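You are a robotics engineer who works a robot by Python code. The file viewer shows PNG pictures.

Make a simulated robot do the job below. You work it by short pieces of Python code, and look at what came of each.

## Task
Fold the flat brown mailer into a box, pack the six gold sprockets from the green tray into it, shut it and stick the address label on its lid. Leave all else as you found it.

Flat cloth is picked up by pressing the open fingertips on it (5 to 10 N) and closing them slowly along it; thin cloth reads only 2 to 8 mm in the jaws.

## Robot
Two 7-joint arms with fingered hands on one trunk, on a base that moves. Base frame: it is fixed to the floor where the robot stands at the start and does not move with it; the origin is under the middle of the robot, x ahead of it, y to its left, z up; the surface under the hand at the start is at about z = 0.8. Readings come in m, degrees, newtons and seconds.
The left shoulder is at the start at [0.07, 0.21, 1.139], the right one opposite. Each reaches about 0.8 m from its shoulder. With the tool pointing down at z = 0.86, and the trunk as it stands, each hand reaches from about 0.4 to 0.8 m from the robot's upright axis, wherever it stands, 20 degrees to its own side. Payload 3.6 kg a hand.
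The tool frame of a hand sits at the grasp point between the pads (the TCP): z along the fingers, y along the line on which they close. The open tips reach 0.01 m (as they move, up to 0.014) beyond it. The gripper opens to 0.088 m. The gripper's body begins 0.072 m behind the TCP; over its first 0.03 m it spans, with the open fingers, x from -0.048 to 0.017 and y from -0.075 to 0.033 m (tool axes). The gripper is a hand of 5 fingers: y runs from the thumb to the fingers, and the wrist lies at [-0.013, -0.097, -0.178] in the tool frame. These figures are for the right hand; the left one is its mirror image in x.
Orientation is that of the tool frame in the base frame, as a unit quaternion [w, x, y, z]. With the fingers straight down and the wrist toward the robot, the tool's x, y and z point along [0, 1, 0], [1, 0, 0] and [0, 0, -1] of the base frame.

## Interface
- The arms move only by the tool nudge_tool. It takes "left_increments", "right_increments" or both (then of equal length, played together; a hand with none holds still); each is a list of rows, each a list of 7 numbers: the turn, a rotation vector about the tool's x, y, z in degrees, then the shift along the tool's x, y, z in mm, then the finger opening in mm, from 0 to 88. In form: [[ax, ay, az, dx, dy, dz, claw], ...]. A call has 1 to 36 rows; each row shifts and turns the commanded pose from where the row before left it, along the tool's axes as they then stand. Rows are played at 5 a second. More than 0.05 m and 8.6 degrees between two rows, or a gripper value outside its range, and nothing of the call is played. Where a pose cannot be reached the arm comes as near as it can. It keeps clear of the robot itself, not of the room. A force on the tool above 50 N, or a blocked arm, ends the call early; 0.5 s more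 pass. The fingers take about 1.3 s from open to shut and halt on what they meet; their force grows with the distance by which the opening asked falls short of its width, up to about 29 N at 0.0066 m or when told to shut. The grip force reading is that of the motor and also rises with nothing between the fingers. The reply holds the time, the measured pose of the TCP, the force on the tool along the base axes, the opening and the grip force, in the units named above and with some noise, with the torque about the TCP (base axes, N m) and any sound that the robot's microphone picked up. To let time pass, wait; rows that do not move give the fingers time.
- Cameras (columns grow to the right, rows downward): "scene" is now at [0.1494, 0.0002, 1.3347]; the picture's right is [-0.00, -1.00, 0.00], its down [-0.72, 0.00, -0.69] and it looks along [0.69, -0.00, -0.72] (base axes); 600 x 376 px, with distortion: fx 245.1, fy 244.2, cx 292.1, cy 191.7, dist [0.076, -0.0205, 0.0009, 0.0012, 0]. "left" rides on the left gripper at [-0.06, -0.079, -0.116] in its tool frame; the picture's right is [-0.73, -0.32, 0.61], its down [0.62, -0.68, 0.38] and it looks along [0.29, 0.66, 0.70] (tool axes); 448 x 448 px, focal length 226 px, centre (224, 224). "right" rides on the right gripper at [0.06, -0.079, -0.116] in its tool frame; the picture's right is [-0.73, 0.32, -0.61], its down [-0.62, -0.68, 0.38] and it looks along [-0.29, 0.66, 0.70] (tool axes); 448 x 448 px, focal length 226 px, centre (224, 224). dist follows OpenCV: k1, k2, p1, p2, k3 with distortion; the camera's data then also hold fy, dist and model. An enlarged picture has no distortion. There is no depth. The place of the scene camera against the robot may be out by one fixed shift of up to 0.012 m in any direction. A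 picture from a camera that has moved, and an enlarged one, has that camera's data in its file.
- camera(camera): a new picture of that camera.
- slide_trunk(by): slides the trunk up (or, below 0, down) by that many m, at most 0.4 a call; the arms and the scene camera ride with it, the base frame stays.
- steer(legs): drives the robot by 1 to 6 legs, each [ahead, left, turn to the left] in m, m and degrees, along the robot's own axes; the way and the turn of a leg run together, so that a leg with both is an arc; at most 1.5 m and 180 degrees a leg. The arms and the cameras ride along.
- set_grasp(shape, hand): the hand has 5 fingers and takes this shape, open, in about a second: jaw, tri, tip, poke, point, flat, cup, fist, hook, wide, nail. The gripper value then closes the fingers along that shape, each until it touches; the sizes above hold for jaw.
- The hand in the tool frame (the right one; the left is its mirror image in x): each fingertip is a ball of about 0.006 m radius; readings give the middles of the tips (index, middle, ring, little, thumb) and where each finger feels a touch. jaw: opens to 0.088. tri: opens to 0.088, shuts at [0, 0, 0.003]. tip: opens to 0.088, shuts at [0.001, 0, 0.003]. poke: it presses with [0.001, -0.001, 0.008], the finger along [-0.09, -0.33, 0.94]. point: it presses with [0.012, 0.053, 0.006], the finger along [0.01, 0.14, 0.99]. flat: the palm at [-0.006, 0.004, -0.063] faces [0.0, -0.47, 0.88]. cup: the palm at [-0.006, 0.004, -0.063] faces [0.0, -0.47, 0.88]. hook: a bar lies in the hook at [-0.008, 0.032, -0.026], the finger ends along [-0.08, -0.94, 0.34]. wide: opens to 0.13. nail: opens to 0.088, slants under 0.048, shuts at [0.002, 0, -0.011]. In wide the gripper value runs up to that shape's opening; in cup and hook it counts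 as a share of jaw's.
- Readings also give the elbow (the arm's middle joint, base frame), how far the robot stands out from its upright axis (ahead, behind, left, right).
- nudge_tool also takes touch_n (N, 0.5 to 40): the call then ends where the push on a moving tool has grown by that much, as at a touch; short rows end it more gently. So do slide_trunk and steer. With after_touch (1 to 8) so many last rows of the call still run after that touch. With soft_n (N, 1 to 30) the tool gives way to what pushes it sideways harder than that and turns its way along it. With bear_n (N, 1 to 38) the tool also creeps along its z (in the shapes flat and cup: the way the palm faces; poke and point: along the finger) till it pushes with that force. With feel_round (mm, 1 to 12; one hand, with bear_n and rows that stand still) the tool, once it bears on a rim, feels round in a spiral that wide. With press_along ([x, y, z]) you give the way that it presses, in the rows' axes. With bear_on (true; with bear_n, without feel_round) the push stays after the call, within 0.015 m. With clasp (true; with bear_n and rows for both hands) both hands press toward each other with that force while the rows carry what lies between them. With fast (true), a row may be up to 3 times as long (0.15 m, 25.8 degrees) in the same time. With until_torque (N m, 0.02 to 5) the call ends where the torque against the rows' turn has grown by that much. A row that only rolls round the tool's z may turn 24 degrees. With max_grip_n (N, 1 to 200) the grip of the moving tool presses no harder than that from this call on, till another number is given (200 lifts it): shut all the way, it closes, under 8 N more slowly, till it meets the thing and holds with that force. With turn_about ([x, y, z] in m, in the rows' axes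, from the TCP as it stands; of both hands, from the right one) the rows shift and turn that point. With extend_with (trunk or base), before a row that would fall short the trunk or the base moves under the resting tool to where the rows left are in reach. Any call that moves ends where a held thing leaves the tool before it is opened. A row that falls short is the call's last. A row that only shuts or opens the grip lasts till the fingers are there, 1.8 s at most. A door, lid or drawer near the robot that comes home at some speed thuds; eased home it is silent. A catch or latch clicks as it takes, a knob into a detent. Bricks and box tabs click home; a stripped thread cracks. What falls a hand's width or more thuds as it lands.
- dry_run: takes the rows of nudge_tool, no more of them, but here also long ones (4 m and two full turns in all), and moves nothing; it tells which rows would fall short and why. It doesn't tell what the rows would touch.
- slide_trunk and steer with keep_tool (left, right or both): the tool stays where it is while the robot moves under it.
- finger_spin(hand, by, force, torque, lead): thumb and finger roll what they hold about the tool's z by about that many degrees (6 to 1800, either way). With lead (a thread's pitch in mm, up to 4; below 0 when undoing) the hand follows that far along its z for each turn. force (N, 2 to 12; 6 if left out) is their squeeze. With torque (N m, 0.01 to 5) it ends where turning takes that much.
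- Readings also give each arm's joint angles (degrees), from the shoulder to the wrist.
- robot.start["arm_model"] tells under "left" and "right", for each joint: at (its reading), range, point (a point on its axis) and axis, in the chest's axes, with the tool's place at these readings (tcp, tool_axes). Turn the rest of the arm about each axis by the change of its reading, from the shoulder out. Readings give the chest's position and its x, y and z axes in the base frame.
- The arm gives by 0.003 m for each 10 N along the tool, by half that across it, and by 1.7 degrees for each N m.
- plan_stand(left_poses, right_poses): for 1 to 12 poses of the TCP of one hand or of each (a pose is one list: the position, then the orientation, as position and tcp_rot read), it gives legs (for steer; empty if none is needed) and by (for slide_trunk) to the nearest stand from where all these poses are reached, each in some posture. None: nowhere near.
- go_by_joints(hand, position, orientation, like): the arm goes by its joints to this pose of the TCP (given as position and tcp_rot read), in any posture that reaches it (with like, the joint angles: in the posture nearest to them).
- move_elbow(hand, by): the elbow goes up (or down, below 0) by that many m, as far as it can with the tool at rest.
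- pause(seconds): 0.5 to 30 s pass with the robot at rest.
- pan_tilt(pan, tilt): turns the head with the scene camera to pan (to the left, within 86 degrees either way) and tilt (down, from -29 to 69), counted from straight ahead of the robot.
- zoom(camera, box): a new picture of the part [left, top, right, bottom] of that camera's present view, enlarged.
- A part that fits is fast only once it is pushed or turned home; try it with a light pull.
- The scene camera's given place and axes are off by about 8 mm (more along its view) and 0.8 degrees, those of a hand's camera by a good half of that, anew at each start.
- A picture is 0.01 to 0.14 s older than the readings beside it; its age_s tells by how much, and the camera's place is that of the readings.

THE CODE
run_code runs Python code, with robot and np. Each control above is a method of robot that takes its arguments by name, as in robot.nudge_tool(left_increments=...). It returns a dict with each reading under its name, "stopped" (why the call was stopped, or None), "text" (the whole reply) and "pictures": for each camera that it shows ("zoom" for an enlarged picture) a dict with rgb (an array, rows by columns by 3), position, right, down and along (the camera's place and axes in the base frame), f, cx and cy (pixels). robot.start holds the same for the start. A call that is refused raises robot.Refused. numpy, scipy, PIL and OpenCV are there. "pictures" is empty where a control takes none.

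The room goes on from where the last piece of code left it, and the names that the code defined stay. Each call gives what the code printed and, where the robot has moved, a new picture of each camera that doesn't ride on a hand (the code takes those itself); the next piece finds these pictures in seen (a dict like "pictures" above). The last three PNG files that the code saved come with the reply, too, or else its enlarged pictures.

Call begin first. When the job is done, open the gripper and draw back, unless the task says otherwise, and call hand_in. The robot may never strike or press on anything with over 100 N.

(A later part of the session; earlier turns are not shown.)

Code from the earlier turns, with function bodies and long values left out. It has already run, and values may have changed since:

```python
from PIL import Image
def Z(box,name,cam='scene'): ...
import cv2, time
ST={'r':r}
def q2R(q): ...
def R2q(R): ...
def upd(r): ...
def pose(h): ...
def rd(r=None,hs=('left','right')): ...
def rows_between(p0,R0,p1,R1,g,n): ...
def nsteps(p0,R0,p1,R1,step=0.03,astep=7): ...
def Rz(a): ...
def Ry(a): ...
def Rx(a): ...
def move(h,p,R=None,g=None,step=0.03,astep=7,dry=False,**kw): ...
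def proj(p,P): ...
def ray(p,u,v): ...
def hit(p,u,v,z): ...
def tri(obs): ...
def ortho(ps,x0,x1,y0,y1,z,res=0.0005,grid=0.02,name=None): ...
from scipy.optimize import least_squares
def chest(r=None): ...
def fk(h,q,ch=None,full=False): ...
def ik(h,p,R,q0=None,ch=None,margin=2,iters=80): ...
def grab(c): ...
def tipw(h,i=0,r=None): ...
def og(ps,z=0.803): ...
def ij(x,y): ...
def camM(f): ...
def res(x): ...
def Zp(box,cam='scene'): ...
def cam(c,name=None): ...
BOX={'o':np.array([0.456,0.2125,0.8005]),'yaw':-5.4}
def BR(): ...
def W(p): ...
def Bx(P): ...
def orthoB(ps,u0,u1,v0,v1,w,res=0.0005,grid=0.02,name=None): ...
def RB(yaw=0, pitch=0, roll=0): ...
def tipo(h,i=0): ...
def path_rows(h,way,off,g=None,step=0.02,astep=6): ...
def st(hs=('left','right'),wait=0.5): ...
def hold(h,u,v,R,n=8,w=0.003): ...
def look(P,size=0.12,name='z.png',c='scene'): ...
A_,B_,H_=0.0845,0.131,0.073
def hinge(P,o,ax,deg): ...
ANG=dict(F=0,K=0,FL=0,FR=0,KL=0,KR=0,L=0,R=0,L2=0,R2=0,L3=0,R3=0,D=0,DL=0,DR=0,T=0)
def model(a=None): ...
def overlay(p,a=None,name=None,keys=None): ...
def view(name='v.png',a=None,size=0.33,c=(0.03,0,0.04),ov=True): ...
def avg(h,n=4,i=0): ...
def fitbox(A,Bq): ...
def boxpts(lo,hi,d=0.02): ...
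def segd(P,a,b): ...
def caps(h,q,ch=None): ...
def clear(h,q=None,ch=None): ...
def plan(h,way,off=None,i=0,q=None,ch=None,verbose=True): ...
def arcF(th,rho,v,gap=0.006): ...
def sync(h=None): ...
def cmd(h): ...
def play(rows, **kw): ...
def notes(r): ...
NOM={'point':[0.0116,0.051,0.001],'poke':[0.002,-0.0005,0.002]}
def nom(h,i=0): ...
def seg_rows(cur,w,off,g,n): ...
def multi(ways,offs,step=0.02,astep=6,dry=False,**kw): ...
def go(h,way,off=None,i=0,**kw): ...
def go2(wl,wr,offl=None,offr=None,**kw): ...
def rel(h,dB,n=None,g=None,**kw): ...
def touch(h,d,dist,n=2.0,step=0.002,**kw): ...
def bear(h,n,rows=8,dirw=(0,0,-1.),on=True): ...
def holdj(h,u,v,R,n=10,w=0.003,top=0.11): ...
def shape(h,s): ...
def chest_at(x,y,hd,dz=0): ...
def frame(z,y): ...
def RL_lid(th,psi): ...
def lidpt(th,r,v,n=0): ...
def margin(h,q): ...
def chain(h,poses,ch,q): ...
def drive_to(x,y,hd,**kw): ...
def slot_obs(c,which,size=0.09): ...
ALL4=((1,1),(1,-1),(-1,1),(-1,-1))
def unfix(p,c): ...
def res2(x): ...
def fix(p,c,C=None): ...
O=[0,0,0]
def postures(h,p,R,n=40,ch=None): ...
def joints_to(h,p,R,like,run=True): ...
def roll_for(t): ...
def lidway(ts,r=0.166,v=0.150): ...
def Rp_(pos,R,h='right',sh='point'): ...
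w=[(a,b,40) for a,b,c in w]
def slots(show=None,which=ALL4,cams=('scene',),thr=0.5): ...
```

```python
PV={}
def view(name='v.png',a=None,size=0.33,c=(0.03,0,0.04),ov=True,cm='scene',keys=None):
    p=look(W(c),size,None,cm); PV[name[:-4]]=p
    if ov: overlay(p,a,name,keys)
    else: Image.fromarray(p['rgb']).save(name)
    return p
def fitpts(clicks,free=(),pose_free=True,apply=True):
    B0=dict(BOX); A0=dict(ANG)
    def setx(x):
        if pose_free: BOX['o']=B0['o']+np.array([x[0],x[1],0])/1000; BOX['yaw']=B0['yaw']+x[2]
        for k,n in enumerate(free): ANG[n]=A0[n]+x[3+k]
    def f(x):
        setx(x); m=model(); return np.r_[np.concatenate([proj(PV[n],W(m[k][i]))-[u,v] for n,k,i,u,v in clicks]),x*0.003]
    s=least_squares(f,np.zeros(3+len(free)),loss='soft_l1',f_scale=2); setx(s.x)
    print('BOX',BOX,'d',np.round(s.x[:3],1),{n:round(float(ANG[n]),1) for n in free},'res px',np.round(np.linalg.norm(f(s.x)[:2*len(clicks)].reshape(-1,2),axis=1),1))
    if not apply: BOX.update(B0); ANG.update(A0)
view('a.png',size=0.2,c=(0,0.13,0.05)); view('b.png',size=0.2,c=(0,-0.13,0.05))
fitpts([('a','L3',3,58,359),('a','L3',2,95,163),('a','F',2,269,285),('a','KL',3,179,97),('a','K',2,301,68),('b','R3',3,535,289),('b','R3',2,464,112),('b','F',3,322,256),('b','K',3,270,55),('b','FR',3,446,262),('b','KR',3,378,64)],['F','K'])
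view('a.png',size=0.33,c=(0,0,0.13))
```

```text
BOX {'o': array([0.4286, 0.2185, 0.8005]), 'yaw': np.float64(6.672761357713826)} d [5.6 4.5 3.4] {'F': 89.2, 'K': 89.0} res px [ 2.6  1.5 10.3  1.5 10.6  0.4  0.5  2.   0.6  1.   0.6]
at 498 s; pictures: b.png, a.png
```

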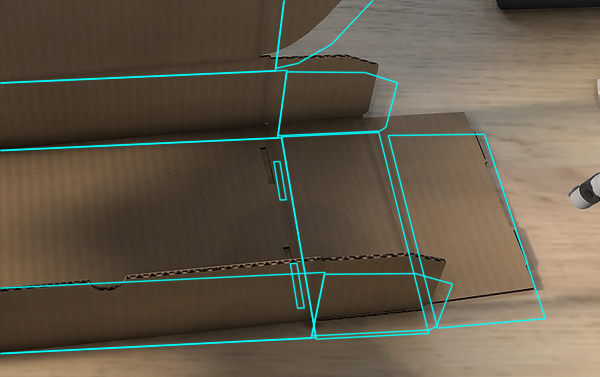

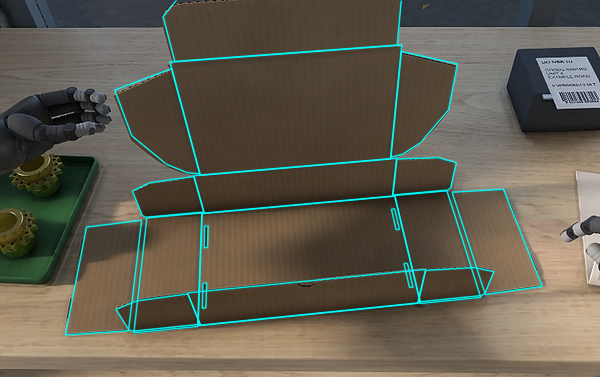

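```python
def hand_pts(sh,g=88):
    # (point, radius) in the right tool frame; index chain first
    def ch(ps,r): 
        out=[]
        for a,b in zip(ps[:-1],ps[1:]):
            a=np.array(a);b=np.array(b); out+=[(a+(b-a)*s,r) for s in np.linspace(0,1,4)]
        return out
    M=[(0.009,.022,-.064),(-.008,.024,-.064),(-.023,.021,-.066),(-.037,.016,-.07)]
    curl=[ch([M[i],(x,.016,z),(x,-.002,z-.004),(x,-.006,z-.016)],.007) for i,x,z in((1,-.008,-.028),(2,-.022,-.032),(3,-.034,-.038))]
    TB=(0.004,-.04,-.08); P={}
    if sh=='poke':
        P['index']=ch([M[0],(.005,.011,-.027),(.003,.0035,-.009),(.002,-.0005,.002)],.0062); P['curl']=sum(curl,[])
        P['thumb']=ch([TB,(.008,-.038,-.045)],.012)+ch([(.008,-.038,-.045),(.008,-.017,-.026),(.006,-.002,-.034)],.0075)
    elif sh=='point':
        P['index']=ch([M[0],(.011,.044,-.031),(.0115,.049,-.011),(.0116,.051,.001)],.0062); P['curl']=sum(curl,[])
        P['thumb']=ch([TB,(.012,-.018,-.048)],.012)+ch([(.012,-.018,-.048),(.015,.007,-.027),(.0153,.026,-.023)],.0075)
    else:
        y=0.006+g/2000; F=[]
        for i,(x,z) in enumerate(((.005,.002),(-.009,.003),(-.023,0),(-.036,-.014))):
            F.append(ch([M[i],(x,.028+g/88*.016,z-.031),(x,y+.008*(1-g/88),z-.011),(x,y,z)],.0062))
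        P['index']=F[0]; P['curl']=sum(F[1:],[]) if sh=='jaw' else sum(curl,[])
        P['thumb']=ch([TB,(.002,-.032-g/88*.012,-.043)],.012)+ch([(.002,-.032-g/88*.012,-.043),(0,-y-.011*(1-g/88),-.014),(0,-y,.002)],.007)
    P['palm']=[(np.array([x,y,z]),.013) for x in(.006,-.014,-.035) for y,z in((.018,-.072),(0,-.08),(-.02,-.09),(-.035,-.1))]
    P['wrist']=[(np.array([-.013,-.097*s-.04*(1-s),-.178*s-.105*(1-s)]),.033+.012*s) for s in np.linspace(0.1,1,4)]
    P['cam']=[(np.array([.062,-.085,-.124]),.018),(np.array([.04,-.075,-.13]),.01)]
    return P
def poly_d(X,poly):
    n=np.cross(poly[1]-poly[0],poly[-1]-poly[0]); n/=np.linalg.norm(n); h=(X-poly[0])@n; Y=X-h[:,None]*n; ins=np.ones(len(X),bool); de=np.full(len(X),9.)
    for a,b in zip(poly,np.roll(poly,-1,0)):
        ab=b-a; ins&=np.cross(ab,Y-a)@n>=0; t=np.clip((X-a)@ab/(ab@ab),0,1); de=np.minimum(de,np.linalg.norm(X-a-t[:,None]*ab,axis=1))
    return np.where(ins,np.abs(h),de)
def hclear(h,sh,tip,R,a=None,off=None,g=88,n=4,skip=()):
    s=np.array([1 if h=='right' else -1,1,1]); off=(np.array(NOM[sh])*s if off is None else np.array(off)); p=tip-R@off; out=[]; m=model(a)
    for part,L in hand_pts(sh,g).items():
        X=Bx(np.array([p+R@(q*s) for q,r in L])); rad=np.array([r for q,r in L])
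        for k,poly in m.items():
            if k[0]=='s' or k in skip: continue
            out.append((round(float((poly_d(X,poly)-rad).min()*1000)-1),part,k))
        out.append((round(float((X[:,2]-rad).min()*1000)),part,'table'))
    return sorted(out)[:n]
def RH(h,yaw,pitch=0,roll=0):
    # mirrored helper: yaw>0 puts the wrist to the hand's own side, roll>0 leans the hand's top to its own side
    s=1 if h=='right' else -1
    return RB(s*yaw,pitch,s*roll)
print(np.round(RH('right',0,0,20)@np.array([0,0,-1.]),2))
def earpt(s,front,th,r,w,gap=0.0075):
    t=np.radians(th); su=-1 if front else 1
    d=np.array([-su*np.sin(t),s*np.cos(t)]); nrm=np.array([su*np.cos(t),s*np.sin(t)])
    return W([*(np.array([su*A_,s*0.128])+r*d+gap*nrm),w])
def earway(h,front):
    s=1 if h=='left' else -1
    if front: return [(t,earpt(s,True,t,0.052,0.05),RH(h,25+t/4,18,0)) for t in(-12,0,20,40,60,80,100,120)]
    return [(t,earpt(s,False,t,0.066-t*0.0001,0.046+t*0.00004),RH(h,25+t/5,t/7,max(0,20-t/5))) for t in(-7,0,20,40,60,80,100,120)]
for front in(True,False):
    for t,P,R in earway('right',front): print(front,t,hclear('right','poke',P,R,{('FR' if front else 'KR'):max(t,0),**({} if front else {'FR':85})}))
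Image.new('RGB',(8,8)).save('n.png')
```

```text
[ 0.04 -0.34  0.94]
True -12 [(8, 'curl', 'FR'), (10, 'index', 'FR'), (25, 'thumb', 'FR'), (42, 'index', 'F')]
True 0 [(-1, 'index', 'FR'), (6, 'curl', 'FR'), (15, 'thumb', 'FR'), (41, 'index', 'R')]
True 20 [(-1, 'index', 'FR'), (7, 'curl', 'FR'), (15, 'thumb', 'FR'), (40, 'index', 'R')]
True 40 [(-1, 'index', 'FR'), (7, 'curl', 'FR'), (14, 'thumb', 'FR'), (40, 'index', 'R')]
True 60 [(-2, 'index', 'FR'), (8, 'curl', 'FR'), (13, 'thumb', 'FR'), (39, 'thumb', 'F')]
True 80 [(-2, 'index', 'FR'), (10, 'curl', 'FR'), (11, 'thumb', 'FR'), (33, 'thumb', 'F')]
True 100 [(-1, 'index', 'FR'), (8, 'thumb', 'FR'), (11, 'curl', 'FR'), (25, 'thumb', 'F')]
True 120 [(-1, 'index', 'FR'), (4, 'thumb', 'FR'), (12, 'thumb', 'F'), (13, 'curl', 'FR')]
False -7 [(5, 'thumb', 'KR'), (8, 'index', 'KR'), (20, 'curl', 'KR'), (33, 'palm', 'DR')]
False 0 [(0, 'index', 'KR'), (7, 'thumb', 'KR'), (15, 'curl', 'KR'), (28, 'palm', 'DR')]
False 20 [(0, 'index', 'KR'), (7, 'thumb', 'KR'), (12, 'palm', 'DR'), (17, 'curl', 'KR')]
False 40 [(0, 'index', 'KR'), (7, 'thumb', 'KR'), (10, 'palm', 'DR'), (14, 'index', 'DR')]
False 60 [(0, 'index', 'KR'), (8, 'thumb', 'KR'), (13, 'curl', 'KR'), (16, 'palm', 'DR')]
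False 80 [(-2, 'index', 'KR'), (8, 'curl', 'KR'), (12, 'thumb', 'KR'), (14, 'palm', 'DR')]
False 100 [(-2, 'index', 'KR'), (6, 'curl', 'KR'), (12, 'thumb', 'FR'), (14, 'thumb', 'KR')]
False 120 [(-1, 'index', 'KR'), (6, 'curl', 'KR'), (13, 'palm', 'DR'), (13, 'thumb', 'FR')]
at 498 s; pictures: n.png
```

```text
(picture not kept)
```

```python
wl=[(W([0.03,0.29,0.2]),RL_lid(90,70)),(W([-0.03,0.27,0.2]),RH('left',45,15))]
plan('left',wl,off=O); go('left',wl,off=O); st(['left'])
shape('left','poke'); shape('right','jaw')
go('right',[(W([-0.06,-0.2,0.2]),RH('right',45,5))],off=O)
drive_to(-0.13,0.205,2,keep_tool='both'); upd(robot.pan_tilt(pan=0,tilt=50))
print(hclear('right','jaw',W([-0.008,-0.025,0.011]),RH('right',75,1.5),off=O,skip=('base',)))
plan('right',[(W([-0.008,-0.025,0.13]),RH('right',75,1.5)),(W([-0.008,-0.025,0.012]),None)],off=O)
ew=earway('left',True); plan('left',[(ew[0][1]+[0,0,0.08],ew[0][2])]+[(P,R) for t,P,R in ew][::2],off=nom('left'))
ew=earway('left',False); plan('left',[(ew[0][1]+[0,0.06,0.08],ew[0][2])]+[(P,R) for t,P,R in ew][::2],off=nom('left'))
view('a.png',size=0.33,c=(0,0,0.1))
```

```text
left [0.03 0.29 0.2 ] err 0.000 [-16  38  34  78 151 -62  -1] (0.057, 'fore', 'tray')
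left [-0.03  0.27  0.2 ] err 0.000 [-49  54  59 122  90 -56 -22] (0.073, 'wrist', 'tray')
left tip [-0.0151  0.2486  0.2049] th [-0.0485  0.2885  0.1914] F [0.22 0.17 0.32] touch None J [-41  51  57 122  87 -62 -21]
chest [-0.1289, 0.2045, 1.1886] [-0.1306, 0.2057, 1.8]
[(1, 'thumb', 'table'), (3, 'curl', 'table'), (4, 'index', 'table'), (38, 'cam', 'F')]
right [-0.008 -0.025  0.13 ] err 0.000 [ 78  30 -86  81 102 -53 -37] (0.159, 'wrist', 'card')
right [-0.008 -0.025  0.012] err 0.000 [ 66  25 -88  69 101 -45 -49] (0.06, 'palm', 'table')
left [-0.103  0.177  0.13 ] err 0.016 [-53 145  10 138 162  54 -36] (0.176, 'palm', 'table')
left [-0.103  0.177  0.05 ] err 0.029 [-64 145  13 131 162  54 -38] (0.122, 'palm', 'table')
left [-0.074  0.179  0.05 ] err 0.022 [-64 145  13 124 153  44 -35] (0.118, 'palm', 'table')
left [-0.043  0.16   0.05 ] err 0.029 [-64 145  16 116 142  32 -30] (0.121, 'palm', 'table')
left [-0.032  0.126  0.05 ] err 0.045 [-64 145  20 113 130  23 -24] (0.131, 'palm', 'table')
left [0.107 0.253 0.126] err 0.043 [-64 142  28  78 162 -20 -23] (0.142, 'palm', 'tray')
left [0.1   0.193 0.046] err 0.091 [-64 145  24  91 162  -4 -20] (0.127, 'palm', 'tray')
left [0.07  0.191 0.047] err 0.080 [-64 145  20  93  67   7  67] (0.123, 'palm', 'tray')
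left [0.036 0.164 0.048] err 0.060 [-64 145  21 101 123   9   0] (0.129, 'wrist', 'tray')
left [0.028 0.126 0.05 ] err 0.066 [-64 145  24 106 141  15 -29] (0.145, 'palm', 'table')
at 517 s; pictures: scene, a.png
```

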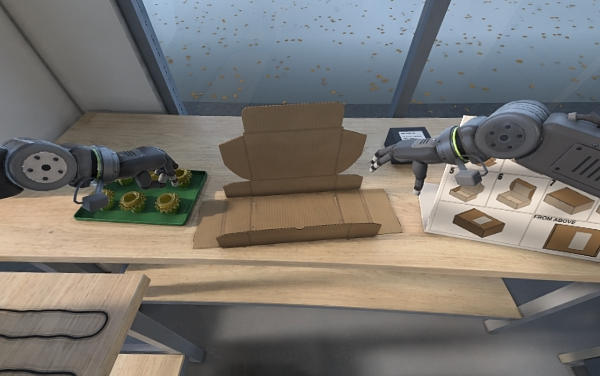

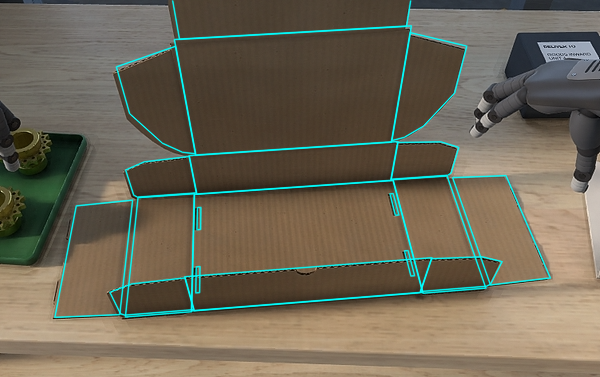

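```python
print(ST['r']['left_joint angles'], ST['r']['left_elbow'], Bx(pose('left')[0]))
p=W([-0.08,0.26,0.22]); R=RH('left',35,15)
q1,e=ik('left',p,R,[70,65,-75,115,70,-55,20]); q0=np.array(ST['r']['left_joint angles'])
for s in np.linspace(0,1,7): print(np.round(Bx(fk('left',q0+(q1-q0)*s)[0]),3), clear('left',q0+(q1-q0)*s)[0])
print(q1)
Image.new('RGB',(8,8)).save('n.png')
```

```text
[-42.2, 111.1, 25.4, 114.5, 112.0, -15.5, -17.8] [0.0238, 0.7041, 1.2605] [-0.0289  0.27    0.2024]
[-0.031  0.27   0.203] (0.208, 'palm', 'tray')
[-0.046  0.311  0.212] (0.215, 'palm', 'tray')
[-0.061  0.332  0.214] (0.22, 'palm', 'tray')
[-0.073  0.334  0.211] (0.221, 'palm', 'tray')
[-0.079  0.318  0.209] (0.222, 'palm', 'tray')
[-0.081  0.291  0.212] (0.227, 'palm', 'tray')
[-0.08  0.26  0.22] (0.241, 'palm', 'tray')
[ 67.129   85.978  -71.0154 131.2075  67.4934 -38.6277  24.1361]
at 517 s; pictures: n.png
```

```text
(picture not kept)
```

```python
joints_to('left',p,R,q1)
BOX['o']=W([0,0.002,0])
holdj('right',-0.008,-0.025,RH('right',75,1.5),14,top=0.14); st(['right'],1)
ew=earway('left',True); wl=[(ew[0][1]+[0,0,0.07],ew[0][2]),ew[0][1:]]
plan('left',wl+[(P,R) for t,P,R in ew][1::2],off=nom('left'))
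go('left',wl); st(['left'])
go('left',[(P,R) for t,P,R in ew[1:4]],step=0.006); st(['left'])
view('a.png',dict(FL=40),size=0.15,c=(-0.03,0.14,0.04))
go('left',[(P,R) for t,P,R in ew[4:]],step=0.006); st(wait=1.5)
view('b.png',dict(FL=120),size=0.15,c=(-0.03,0.14,0.04))
go('left',[(P,R) for t,P,R in ew[::-1][1:5]],step=0.008); rel('left',[0,0.01,0.08])
view('c.png',dict(FL=86),size=0.15,c=(-0.03,0.14,0.04))
```

```text
target [ 67.  86. -71. 131.  67. -39.  24.] 4.43649583450707e-05 from [-42.2 111.1  25.4 114.5 112.  -15.5 -17.8] (0.208, 'palm', 'tray') min z 1.0036291678990321
[43.5, 85.1, -47.8, 131.3, 66.5, -39.7, 23.3]
right tip [0.0022 0.025  0.0099] th [-0.0194 -0.0735  0.008 ] F [-2.43 -3.06 14.06] touch [None, [-0.0088, 0.0535, 0.009], None, None, [0.0029, -0.0546, 0.0064]] J [ 63  24 -85  67  99 -46 -50]
left [-0.103  0.177  0.12 ] err 0.000 [ 29  64 -55 136  12 -57  60] (0.17, 'palm', 'table')
left [-0.103  0.177  0.05 ] err 0.000 [ 21  60 -58 127   0 -49  64] (0.1, 'palm', 'table')
left [-0.092  0.18   0.05 ] err 0.000 [ 24  61 -59 125   4 -44  61] (0.1, 'palm', 'table')
left [-0.057  0.173  0.05 ] err 0.000 [ 35  60 -65 115  20 -32  46] (0.1, 'palm', 'table')
left [-0.035  0.144  0.05 ] err 0.000 [ 48  56 -76 107  38 -24  29] (0.1, 'palm', 'table')
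left [-0.036  0.108  0.05 ] err 0.000 [ 60  52 -89 102  54 -18  13] (0.1, 'palm', 'table')
left tip [-0.1018  0.1765  0.0506] th [-0.1175  0.1797  0.0852] F [0.   0.28 0.19] touch None J [ 19  59 -56 128   1 -50  62]
left tip [-0.06    0.177   0.0526] th [-0.0717  0.1809  0.0868] F [-5.09  4.55  2.67] touch [[0.0018, 0.003, 0.0021], None, None, None, None] J [ 34  60 -64 116  20 -32  45]
left tip [-0.0325  0.1061  0.0506] th [-0.0453  0.1179  0.085 ] F [-2.74  0.52  0.19] touch [[0.0026, 0.0079, 0.0036], [0.009, 0.0106, -0.0202], None, None, None] J [ 58  52 -86 103  54 -19  12]
right tip [0.0032 0.0234 0.0101] th [-0.0174 -0.074   0.0091] F [ 1.68 -2.29 13.19] touch [None, [-0.0075, 0.0534, 0.0107], None, None, [0.0035, -0.0544, 0.0056]] J [ 63  24 -85  68  99 -46 -50]
at 550 s; pictures: scene, a.png, b.png, c.png
```

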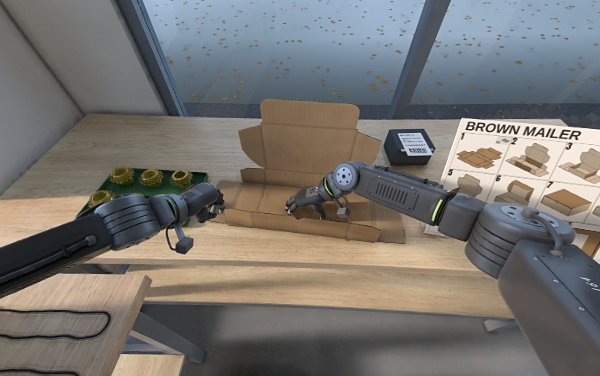

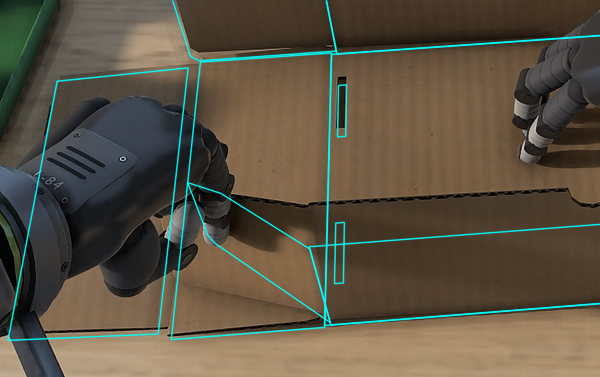

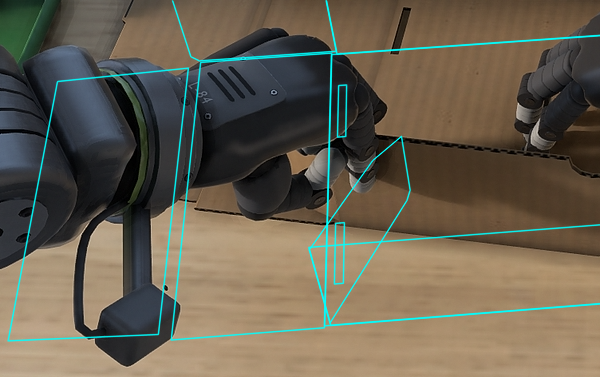

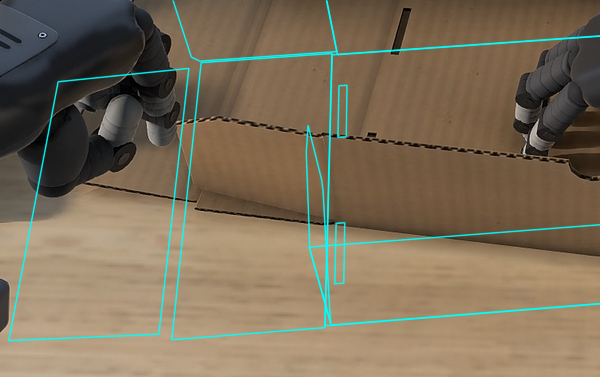

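```python
st(); go('left',[(W([-0.08,0.28,0.2]),RH('left',35,15))])
view('a.png',ov=False,size=0.33,c=(0,0,0.1)); view('b.png',ov=False,size=0.15,c=(0,0.12,0.04)); cam('left','c.png');
```

```text
left tip [-0.058   0.1824  0.1303] th [-0.0712  0.1884  0.1648] F [ 0.11  0.39 -0.25] touch None J [ 44  68 -63 126  34 -38  42]
right tip [0.0023 0.0253 0.0105] th [-0.0185 -0.072   0.0091] F [ 0.84 -1.89 13.81] touch [None, [-0.0073, 0.0528, 0.0096], None, None, [0.0029, -0.0539, 0.0064]] J [ 64  24 -85  68  99 -46 -50]
at 556 s; pictures: scene, a.png, b.png, c.png
```

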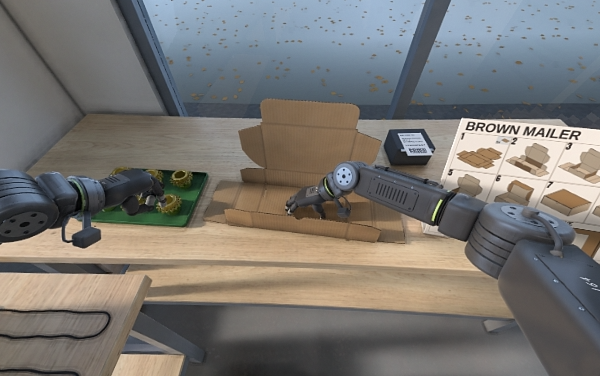

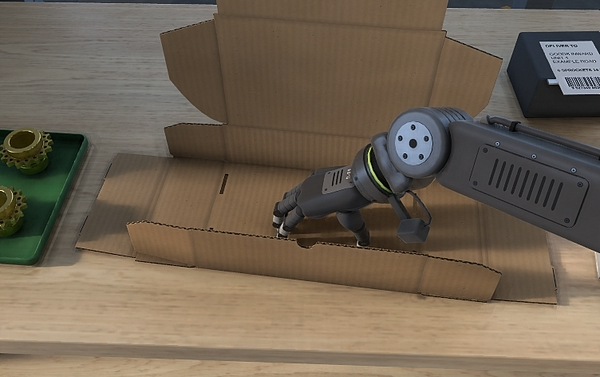

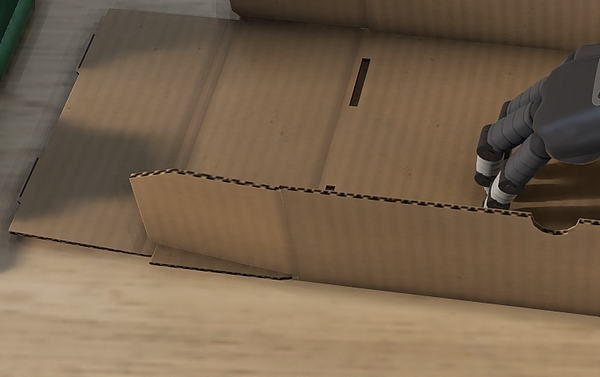

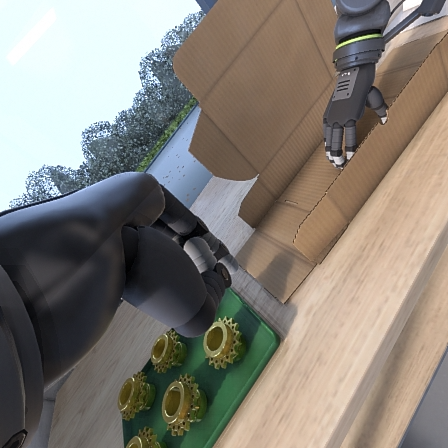

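```python
BOX['yaw']-=15
fitpts([('a','L3',3,75,248),('a','L3',2,116,153),('a','R3',3,557,304),('a','KL',3,164,128),('a','FL',3,126,224),('a','FR',3,502,274),('a','DL',4,160,33),('a','DR',4,503,60),
        ('b','L3',3,9,232),('b','L3',2,108,9),('b','F',2,279,187),('b','FL',3,130,177),('b','L',3,150,263)],['F','K','FL','D','DL'])
print(W(model()['R3']))
view('a.png',size=0.33,c=(0,0,0.1))
```

```text
BOX {'o': array([0.4575, 0.2041, 0.8005]), 'yaw': np.float64(-6.185885136822147)} d [ 29.1 -16.3   2.1] {'F': 91.6, 'K': 91.5, 'FL': 7.3, 'D': 0.5, 'DL': 0.3} res px [0.3 1.5 0.5 0.5 0.3 0.2 0.5 0.6 1.6 1.  0.4 1.  2. ]
[[ 0.3533  0.0037  0.803 ]
 [ 0.5163 -0.014   0.803 ]
 [ 0.5056 -0.0847  0.803 ]
 [ 0.3485 -0.0677  0.803 ]]
at 558 s; pictures: a.png
```

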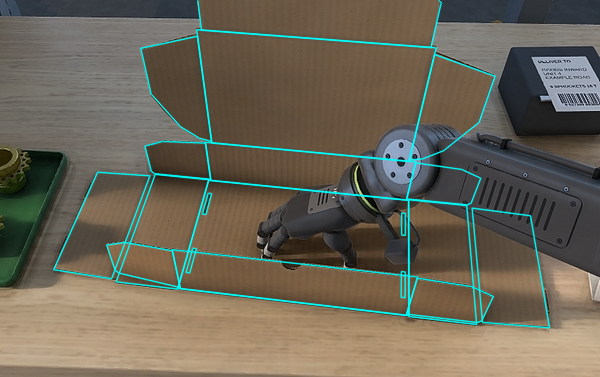

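```python
ANG.update(D=0,DL=0)
def earway2(h,front,ts=None):
    s=1 if h=='left' else -1
    if front: return [(t,earpt(s,True,t,0.058,0.0125+max(t,0)*0.0001),RH(h,25+t*0.5,22,0)) for t in(ts or(-5,5,15,25,35,45,60,75,90,105,120))]
    return [(t,earpt(s,False,t,0.062,0.0125+max(t,0)*0.0001),RH(h,102-t*0.3,20,0)) for t in(ts or(-10,0,10,20,30,45,60,75,90,105,120))]
for front in(True,False):
    for t,P,R in earway2('left',front)[::2]: print(front,t,hclear('left','point',P,R,{('FL' if front else 'KL'):max(t,0),**({} if front else {'FL':85})}))
    ew=earway2('left',front); plan('left',[(ew[0][1]+[0,0,0.1],ew[0][2])]+[(P,R) for t,P,R in ew][::3],off=np.array(NOM['point'])*[-1,1,1])
print(hclear('right','jaw',pose('right')[0],pose('right')[1],off=O,skip=('base',)),Bx(pose('right')[0]))
Image.new('RGB',(8,8)).save('n.png')
```

```text
True -5 [(6, 'index', 'FL'), (6, 'index', 'table'), (8, 'index', 'L'), (14, 'thumb', 'table')]
True 15 [(1, 'index', 'FL'), (4, 'index', 'L'), (8, 'index', 'table'), (16, 'thumb', 'table')]
True 35 [(1, 'index', 'FL'), (6, 'index', 'L'), (10, 'index', 'table'), (17, 'thumb', 'L')]
True 60 [(1, 'index', 'FL'), (9, 'index', 'L'), (12, 'index', 'table'), (17, 'thumb', 'L')]
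True 90 [(0, 'index', 'FL'), (12, 'index', 'L'), (12, 'index', 'base'), (15, 'index', 'table')]
True 120 [(0, 'index', 'FL'), (15, 'index', 'base'), (18, 'index', 'table'), (23, 'thumb', 'FL')]
left [-0.097  0.185  0.112] err 0.000 [ 36  72 -63 120  24 -24  47] (0.141, 'palm', 'table')
left [-0.097  0.185  0.012] err 0.000 [ 22  61 -59 106   7 -15  51] (0.042, 'palm', 'table')
left [-0.067  0.184  0.015] err 0.000 [  62   59 -104   90   24    8   45] (0.043, 'palm', 'table')
left [-0.038  0.163  0.018] err 0.000 [  77   43 -124   68   17   33   57] (0.025, 'wrist', 'tray')
left [-0.027  0.12   0.023] err 0.000 [  73   22 -128   31   11   66   61] (0.026, 'wrist', 'tray')
False -10 [(6, 'index', 'table'), (11, 'index', 'KL'), (13, 'index', 'L'), (16, 'thumb', 'table')]
False 10 [(1, 'index', 'KL'), (4, 'index', 'L'), (7, 'index', 'table'), (11, 'thumb', 'KL')]
False 30 [(1, 'index', 'KL'), (6, 'index', 'L'), (9, 'index', 'table'), (16, 'thumb', 'KL')]
False 60 [(1, 'index', 'KL'), (9, 'index', 'L'), (12, 'index', 'table'), (19, 'thumb', 'L3')]
False 90 [(0, 'index', 'KL'), (12, 'index', 'L'), (12, 'index', 'base'), (15, 'index', 'table')]
False 120 [(0, 'index', 'KL'), (4, 'thumb', 'FL'), (14, 'index', 'FL'), (15, 'index', 'base')]
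left [0.103 0.188 0.112] err 0.139 [  81   16 -113   17  162  -79 -119] (0.135, 'cam', 'tray')
left [0.103 0.188 0.012] err 0.160 [  74   19 -110   22  161  -73 -124] (0.07, 'cam', 'tray')
left [0.07  0.189 0.014] err 0.139 [  72   21 -107   22  161  -73 -120] (0.057, 'cam', 'tray')
left [0.035 0.165 0.018] err 0.090 [  69   21 -103   22  161  -71 -114] (0.053, 'cam', 'tray')
left [0.023 0.119 0.023] err 0.033 [  66   16  -98   16  161  -67 -107] (0.046, 'fore', 'tray')
[(0, 'thumb', 'table'), (3, 'curl', 'table'), (4, 'index', 'table'), (32, 'palm', 'F')] [-0.0314 -0.012   0.0109]
at 558 s; pictures: n.png
```

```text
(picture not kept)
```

```python
def Fm(h): return np.array(ST['r'].get(h+'_mean force',ST['r'][h+'_force']))@BR()
def stepwise(h,way,lim=4.0,**kw):
    for t,P,R in way:
        go(h,[(P,R)],step=0.006,astep=4,**kw); upd(robot.pause(seconds=0.5)); f=Fm(h)
        print(t,np.round(f,1),np.round(np.linalg.norm(f),1),[i for i,x in enumerate(ST['r'].get(h+'_touch') or []) if x],end=' | ')
        if np.linalg.norm(f)>lim: print('LIMIT'); return False
    print(); return True
shape('left','point')
def earF(h,ts): s=1 if h=='left' else -1; return [(t,earpt(s,True,t,0.058,0.0135+max(t,0)*0.0001),RH(h,25+t*0.35,22,0)) for t in ts]
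print(hclear('left','point',*earF('left',[120])[0][1:],dict(FL=120)))
ew=earF('left',(-5,10,18,26,34,45))
go('left',[(ew[0][1]+BR()@[-0.02,0,0.09],ew[0][2]),(ew[0][1]+BR()@[-0.005,0,0.02],ew[0][2])])
stepwise('left',ew)
view('a.png',dict(FL=45),size=0.15,c=(-0.03,0.14,0.04)); cam('left','b.png');
```

```text
[(0, 'index', 'FL'), (15, 'thumb', 'FL'), (16, 'index', 'base'), (19, 'index', 'table')]
-5 [ 0.2 -0.3  0.2] 0.4 [] | 10 [0.2 0.1 0. ] 0.2 [] | 18 [-0.4 -0.2 -0.1] 0.5 [0] | 26 [-0.1  0.4  0.3] 0.5 [0] | 34 [-0.6  0.7 -0.3] 1.0 [0] | 45 [-0.7  0.2 -0.4] 0.8 [0] |
at 576 s; pictures: scene, a.png, b.png
```

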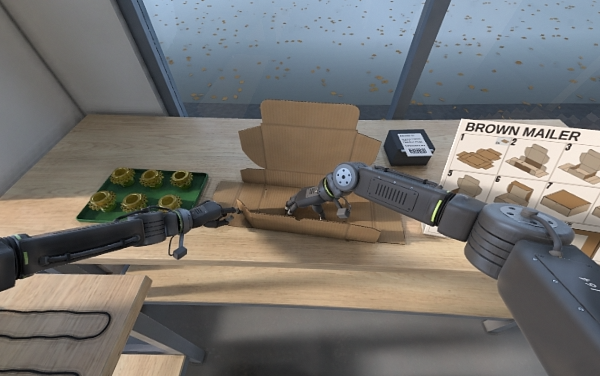

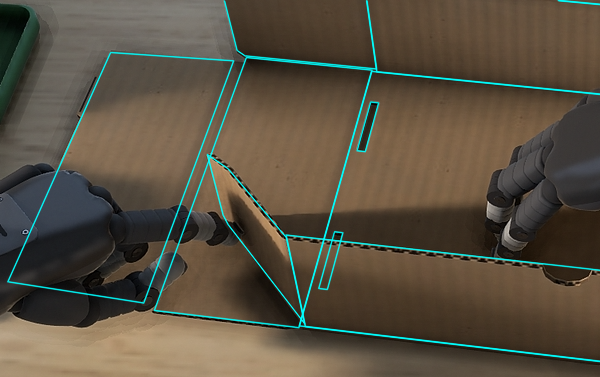

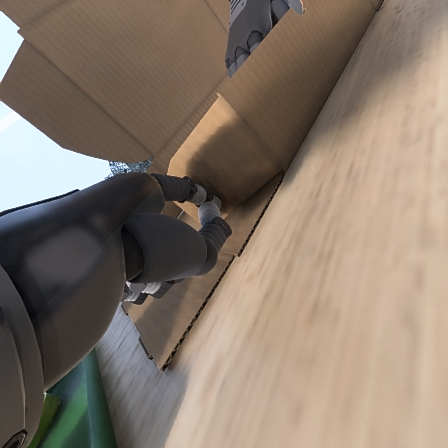

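```python
stepwise('left',earF('left',(60,75,90,105,120))); print(clear('left')); upd(robot.pause(seconds=1))
go('left',[(P,R) for t,P,R in earF('left',(105,90,75,65))],step=0.008); st(['left'])
go('left',[(tipw('left')+BR()@[0,0.03,0.09],None)])
view('a.png',dict(FL=86),size=0.15,c=(-0.03,0.14,0.04)); view('b.png',dict(FL=86),size=0.1,c=(-0.04,0.13,0.04),cm='left')
```

```text
60 [-0.8  0.8 -0.4] 1.2 [0] | 75 [-0.4  0.9  0.3] 1.0 [0] | 90 [-0.2  0.7 -0.1] 0.8 [0] | 105 [0.4 0.6 0.1] 0.7 [0] | 120 [0.2 0.9 0.1] 0.9 [0] | 
[(0.043, 'fore', 'tray'), (0.053, 'wrist', 'tray'), (0.056, 'palm', 'table')]
left tip [-0.035   0.1583  0.0226] th [-0.0591  0.1811  0.0335] F [-0.05  0.59  0.11] touch None J [  73   49 -115   78   14   21   59]
at 594 s; pictures: scene, a.png, b.png
```

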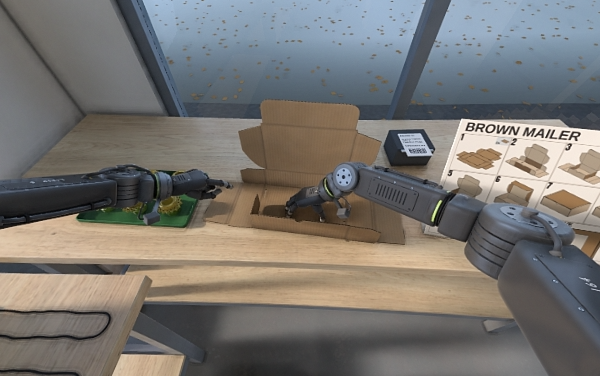

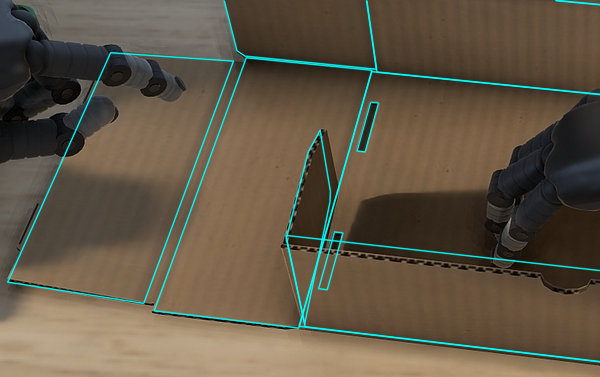

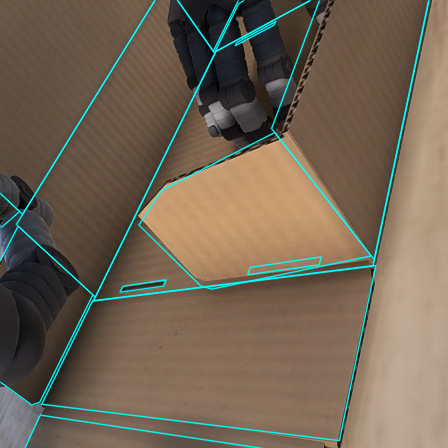

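```python
ANG.update(FL=88,F=88)
def earK(h,ts): s=1 if h=='left' else -1; return [(t,earpt(s,False,t,0.068-min(max(t,0),60)*0.00015,0.0135+max(t,0)*0.0001),RH(h,84-t*0.08,20,0)) for t in ts]
ew=earK('left',(-12,0,15,30,60,90,120))
for t,P,R in ew: print(t,hclear('left','point',P,R,{'KL':max(t,0)}))
poses=[Rp_(ew[0][1]+[0,0.04,0.09],ew[0][2],'left')]+[Rp_(P,R,'left') for t,P,R in ew]
for hd in (-10,-20):
  for x in (-0.08,-0.04):
    for dz in (0,0.05):
        ch=chest_at(x,0.2,hd,dz); a=chain('left',poses,ch,np.array(ST['r']['left_joint angles'])); b=chain('right',[pose('right')],ch,np.array(ST['r']['right_joint angles']))
        print(hd,x,dz,'L %.3f'%a[0],a[1],np.round(a[2][1]),'R %.3f'%b[0],b[1])
Image.new('RGB',(8,8)).save('n.png')
```

```text
-12 [(7, 'index', 'table'), (14, 'index', 'KL'), (14, 'thumb', 'KL'), (16, 'index', 'L')]
0 [(0, 'index', 'KL'), (6, 'index', 'L'), (7, 'index', 'table'), (11, 'thumb', 'KL')]
15 [(1, 'index', 'KL'), (5, 'index', 'L'), (9, 'index', 'table'), (11, 'thumb', 'KL')]
30 [(1, 'index', 'KL'), (7, 'index', 'L'), (10, 'index', 'table'), (13, 'thumb', 'KL')]
60 [(1, 'index', 'KL'), (10, 'index', 'L'), (13, 'index', 'table'), (20, 'thumb', 'L3')]
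90 [(0, 'index', 'KL'), (13, 'index', 'L'), (13, 'index', 'base'), (16, 'index', 'table')]
120 [(0, 'index', 'KL'), (15, 'thumb', 'FL'), (16, 'index', 'base'), (17, 'palm', 'DL')]
-10 -0.08 0 L 0.046 (0.015, 'cam', 'tray') [  75.   35. -121.   22.    0.   76.   63.] R 0.000 (0.059, 'palm', 'table')
-10 -0.08 0.05 L 0.055 (0.02, 'cam', 'tray') [  68.   32. -118.   15.    0.   76.   60.] R 0.000 (0.059, 'palm', 'table')
-10 -0.04 0 L 0.026 (0.008, 'cam', 'tray') [  76.   40. -122.   30.    0.   76.   62.] R 0.000 (0.059, 'palm', 'table')
-10 -0.04 0.05 L 0.030 (0.012, 'cam', 'tray') [  68.   36. -118.   22.    0.   76.   59.] R 0.000 (0.059, 'palm', 'table')
-20 -0.08 0 L 0.037 (0.012, 'cam', 'tray') [  74.   51. -119.   30.    0.   76.   61.] R 0.000 (0.059, 'palm', 'table')
-20 -0.08 0.05 L 0.040 (0.014, 'cam', 'tray') [  65.   46. -113.   22.    0.   76.   58.] R 0.000 (0.059, 'palm', 'table')
-20 -0.04 0 L 0.027 (0.007, 'cam', 'tray') [  75.   55. -120.   37.    0.   76.   60.] R 0.000 (0.059, 'palm', 'table')
-20 -0.04 0.05 L 0.018 (0.008, 'cam', 'tray') [  65.   51. -114.   29.    0.   76.   56.] R 0.000 (0.059, 'palm', 'table')
at 594 s; pictures: n.png
```

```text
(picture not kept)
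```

```python
def earK(h,ts): s=1 if h=='left' else -1; return [(t,earpt(s,False,t,0.069-min(max(t,0),60)*0.00015,0.0135+max(t,0)*0.0001),RH(h,78+min(max(t,0),60)*0.1,12+max(t,0)*0.05,0)) for t in ts]
ew=earK('left',(-12,0,15,30,60,90,120))
for t,P,R in ew: print(t,hclear('left','point',P,R,{'KL':max(t,0)}))
poses=[Rp_(ew[0][1]+[0,0.04,0.09],ew[0][2],'left')]+[Rp_(P,R,'left') for t,P,R in ew]
for hd in (-20,-30):
  for x in (-0.04,0.0):
    for dz in (0,0.05,0.1):
        ch=chest_at(x,0.2,hd,dz); a=chain('left',poses,ch,np.array(ST['r']['left_joint angles'])); b=chain('right',[pose('right')],ch,np.array(ST['r']['right_joint angles']))
        print(hd,x,dz,'L %.3f'%a[0],a[1],np.round(a[2][1]),'R %.3f'%b[0],b[1])
Image.new('RGB',(8,8)).save('n.png')
```

```text
-12 [(7, 'index', 'table'), (10, 'thumb', 'KL'), (13, 'index', 'KL'), (16, 'index', 'L')]
0 [(-1, 'index', 'KL'), (6, 'index', 'L'), (7, 'index', 'table'), (9, 'thumb', 'KL')]
15 [(1, 'index', 'KL'), (5, 'index', 'L'), (9, 'index', 'table'), (9, 'thumb', 'KL')]
30 [(1, 'index', 'KL'), (7, 'index', 'L'), (10, 'index', 'table'), (12, 'thumb', 'KL')]
60 [(1, 'index', 'KL'), (10, 'index', 'L'), (13, 'index', 'table'), (22, 'thumb', 'KL')]
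90 [(0, 'index', 'KL'), (13, 'index', 'L'), (13, 'index', 'base'), (16, 'index', 'table')]
120 [(0, 'index', 'KL'), (5, 'palm', 'DL'), (13, 'curl', 'DL'), (16, 'index', 'base')]
-20 -0.04 0 L 0.000 (0.028, 'wrist', 'tray') [  89.   59. -137.   53.    1.   62.   65.] R 0.000 (0.059, 'palm', 'table')
-20 -0.04 0.05 L 0.000 (0.028, 'wrist', 'tray') [  77.   54. -134.   42.    9.   64.   59.] R 0.000 (0.059, 'palm', 'table')
-20 -0.04 0.1 L 0.001 (0.028, 'wrist', 'tray') [  59.   41. -127.   13.   14.   76.   57.] R 0.000 (0.059, 'palm', 'table')
-20 0.0 0 L 0.000 (0.028, 'wrist', 'tray') [  96.   68. -139.   69.   -5.   54.   67.] R 0.000 (0.059, 'palm', 'table')
-20 0.0 0.05 L 0.000 (0.028, 'wrist', 'tray') [  84.   63. -137.   60.    4.   55.   58.] R 0.000 (0.059, 'palm', 'table')
-20 0.0 0.1 L 0.000 (0.028, 'wrist', 'tray') [  72.   56. -133.   49.   11.   58.   52.] R 0.000 (0.059, 'palm', 'table')
-30 -0.04 0 L 0.000 (0.028, 'wrist', 'tray') [  95.   76. -142.   60.   -2.   60.   64.] R 0.000 (0.059, 'palm', 'table')
-30 -0.04 0.05 L 0.000 (0.028, 'wrist', 'tray') [  80.   69. -139.   51.   12.   62.   54.] R 0.000 (0.059, 'palm', 'table')
-30 -0.04 0.1 L 0.000 (0.028, 'wrist', 'tray') [  63.   60. -135.   35.   23.   68.   49.] R 0.000 (0.059, 'palm', 'table')
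-30 0.0 0 L 0.000 (0.028, 'wrist', 'tray') [ 103.   86. -142.   74.  -15.   55.   69.] R 0.000 (0.059, 'palm', 'table')
-30 0.0 0.05 L 0.000 (0.028, 'wrist', 'tray') [  88.   78. -141.   66.    4.   54.   55.] R 0.000 (0.059, 'palm', 'table')
-30 0.0 0.1 L 0.000 (0.028, 'wrist', 'tray') [  72.   69. -139.   55.   19.   57.   44.] R 0.000 (0.059, 'palm', 'table')
at 594 s; pictures: n.png
```

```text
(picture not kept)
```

```python
sync('right'); rel('right',[0,0,0.03],3); go('right',[(W([-0.008,-0.03,0.14]),RH('right',72,1.5))],off=O)
go('left',[(W([0.03,0.25,0.14]),RH('left',60,12))])
drive_to(-0.13,0.195,-20,keep_tool='both'); drive_to(-0.03,0.195,-20,keep_tool='both'); upd(robot.pan_tilt(pan=20,tilt=55))
holdj('right',-0.008,-0.03,RH('right',72,1.5),14,top=None); st()
wl=[(ew[0][1]+[0,0.04,0.09],ew[0][2]),(ew[0][1]+[0,0.01,0.025],ew[0][2])]
go('left',wl+[x[1:] for x in ew],dry=True); plan('left',wl)
view('a.png',size=0.25,c=(0,0.05,0.06))
```

```text
chest [-0.1308, 0.1949, 1.1981] [-0.1377, 0.193, -19.4]
chest [-0.0338, 0.1949, 1.1984] [-0.0344, 0.1928, -19.8]
left tip [0.0263 0.2531 0.1407] th [0.0086 0.2783 0.1572] F [ 0.16 -0.07  0.15] touch None J [ 110  100 -126   92  -44   51  102]
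right tip [0.0038 0.0191 0.0093] th [-0.0229 -0.0791  0.0069] F [-1.38 -3.93 15.02] touch [None, [-0.0076, 0.0521, 0.0088], None, None, [0.0007, -0.0511, 0.0057]] J [ 64   7 -93  74  81 -40 -23]
every row is in reach 20
left [0.102 0.234 0.103] err 0.000 [  92   64 -135   49   -4   69   67] (0.102, 'wrist', 'tray')
left [0.105 0.204 0.038] err 0.000 [  79   57 -132   44    3   66   61] (0.046, 'wrist', 'tray')
at 613 s; pictures: scene, a.png
```

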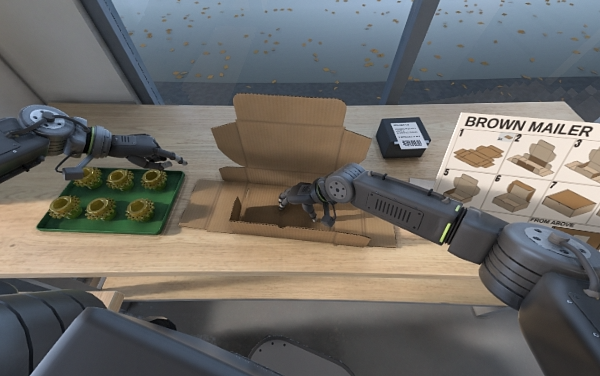

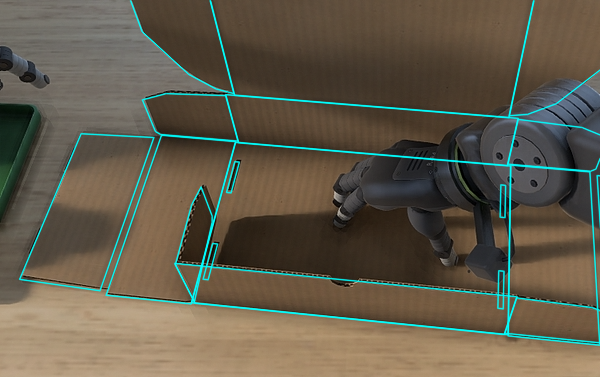

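```python
ew=earK('left',(-12,0,10,20,30,45,60))
go('left',[(W([0.103,0.245,0.10]),ew[0][2]),(W([0.105,0.228,0.04]),None),(W([0.105,0.212,0.016]),None)],step=0.012); print(clear('left'))
ok=stepwise('left',ew); print(clear('left'))
view('a.png',dict(KL=60),size=0.15,c=(0.03,0.14,0.04))
if ok:
    stepwise('left',earK('left',(75,90,105,120))); upd(robot.pause(seconds=1))
    go('left',[(P,R) for t,P,R in earK('left',(105,90,75,65))],step=0.008)
    go('left',[(tipw('left')+BR()@[-0.02,0.05,0.09],None)])
    view('b.png',dict(KL=86),size=0.15,c=(0.0,0.14,0.04)); view('c.png',dict(KL=86),size=0.12,c=(0.0,0.13,0.04),cm='left')
```

```text
[(0.023, 'wrist', 'tray'), (0.03, 'cam', 'tray'), (0.037, 'palm', 'tray')]
-12 [0.  0.1 0.2] 0.2 [] | 0 [-0.2 -0.1  0.1] 0.3 [] | 10 [ 0.1  0.1 -0.2] 0.3 [0] | 20 [0.2 0.4 0. ] 0.5 [0] | 30 [ 1.   0.8 -0.5] 1.3 [0] | 45 [0.5 0.6 0.2] 0.8 [0] | 60 [ 0.1  0.8 -0.4] 0.9 [0] | 
[(0.038, 'cam', 'tray'), (0.041, 'wrist', 'tray'), (0.048, 'fore', 'tray')]
75 [ 0.   0.9 -0.5] 1.0 [0] | 90 [-0.5  0.8  0. ] 0.9 [0] | 105 [-0.1  0.1  0.2] 0.3 [0] | 120 [-0.2  0.6 -0.3] 0.7 [0] |
at 643 s; pictures: scene, a.png, b.png, c.png
```

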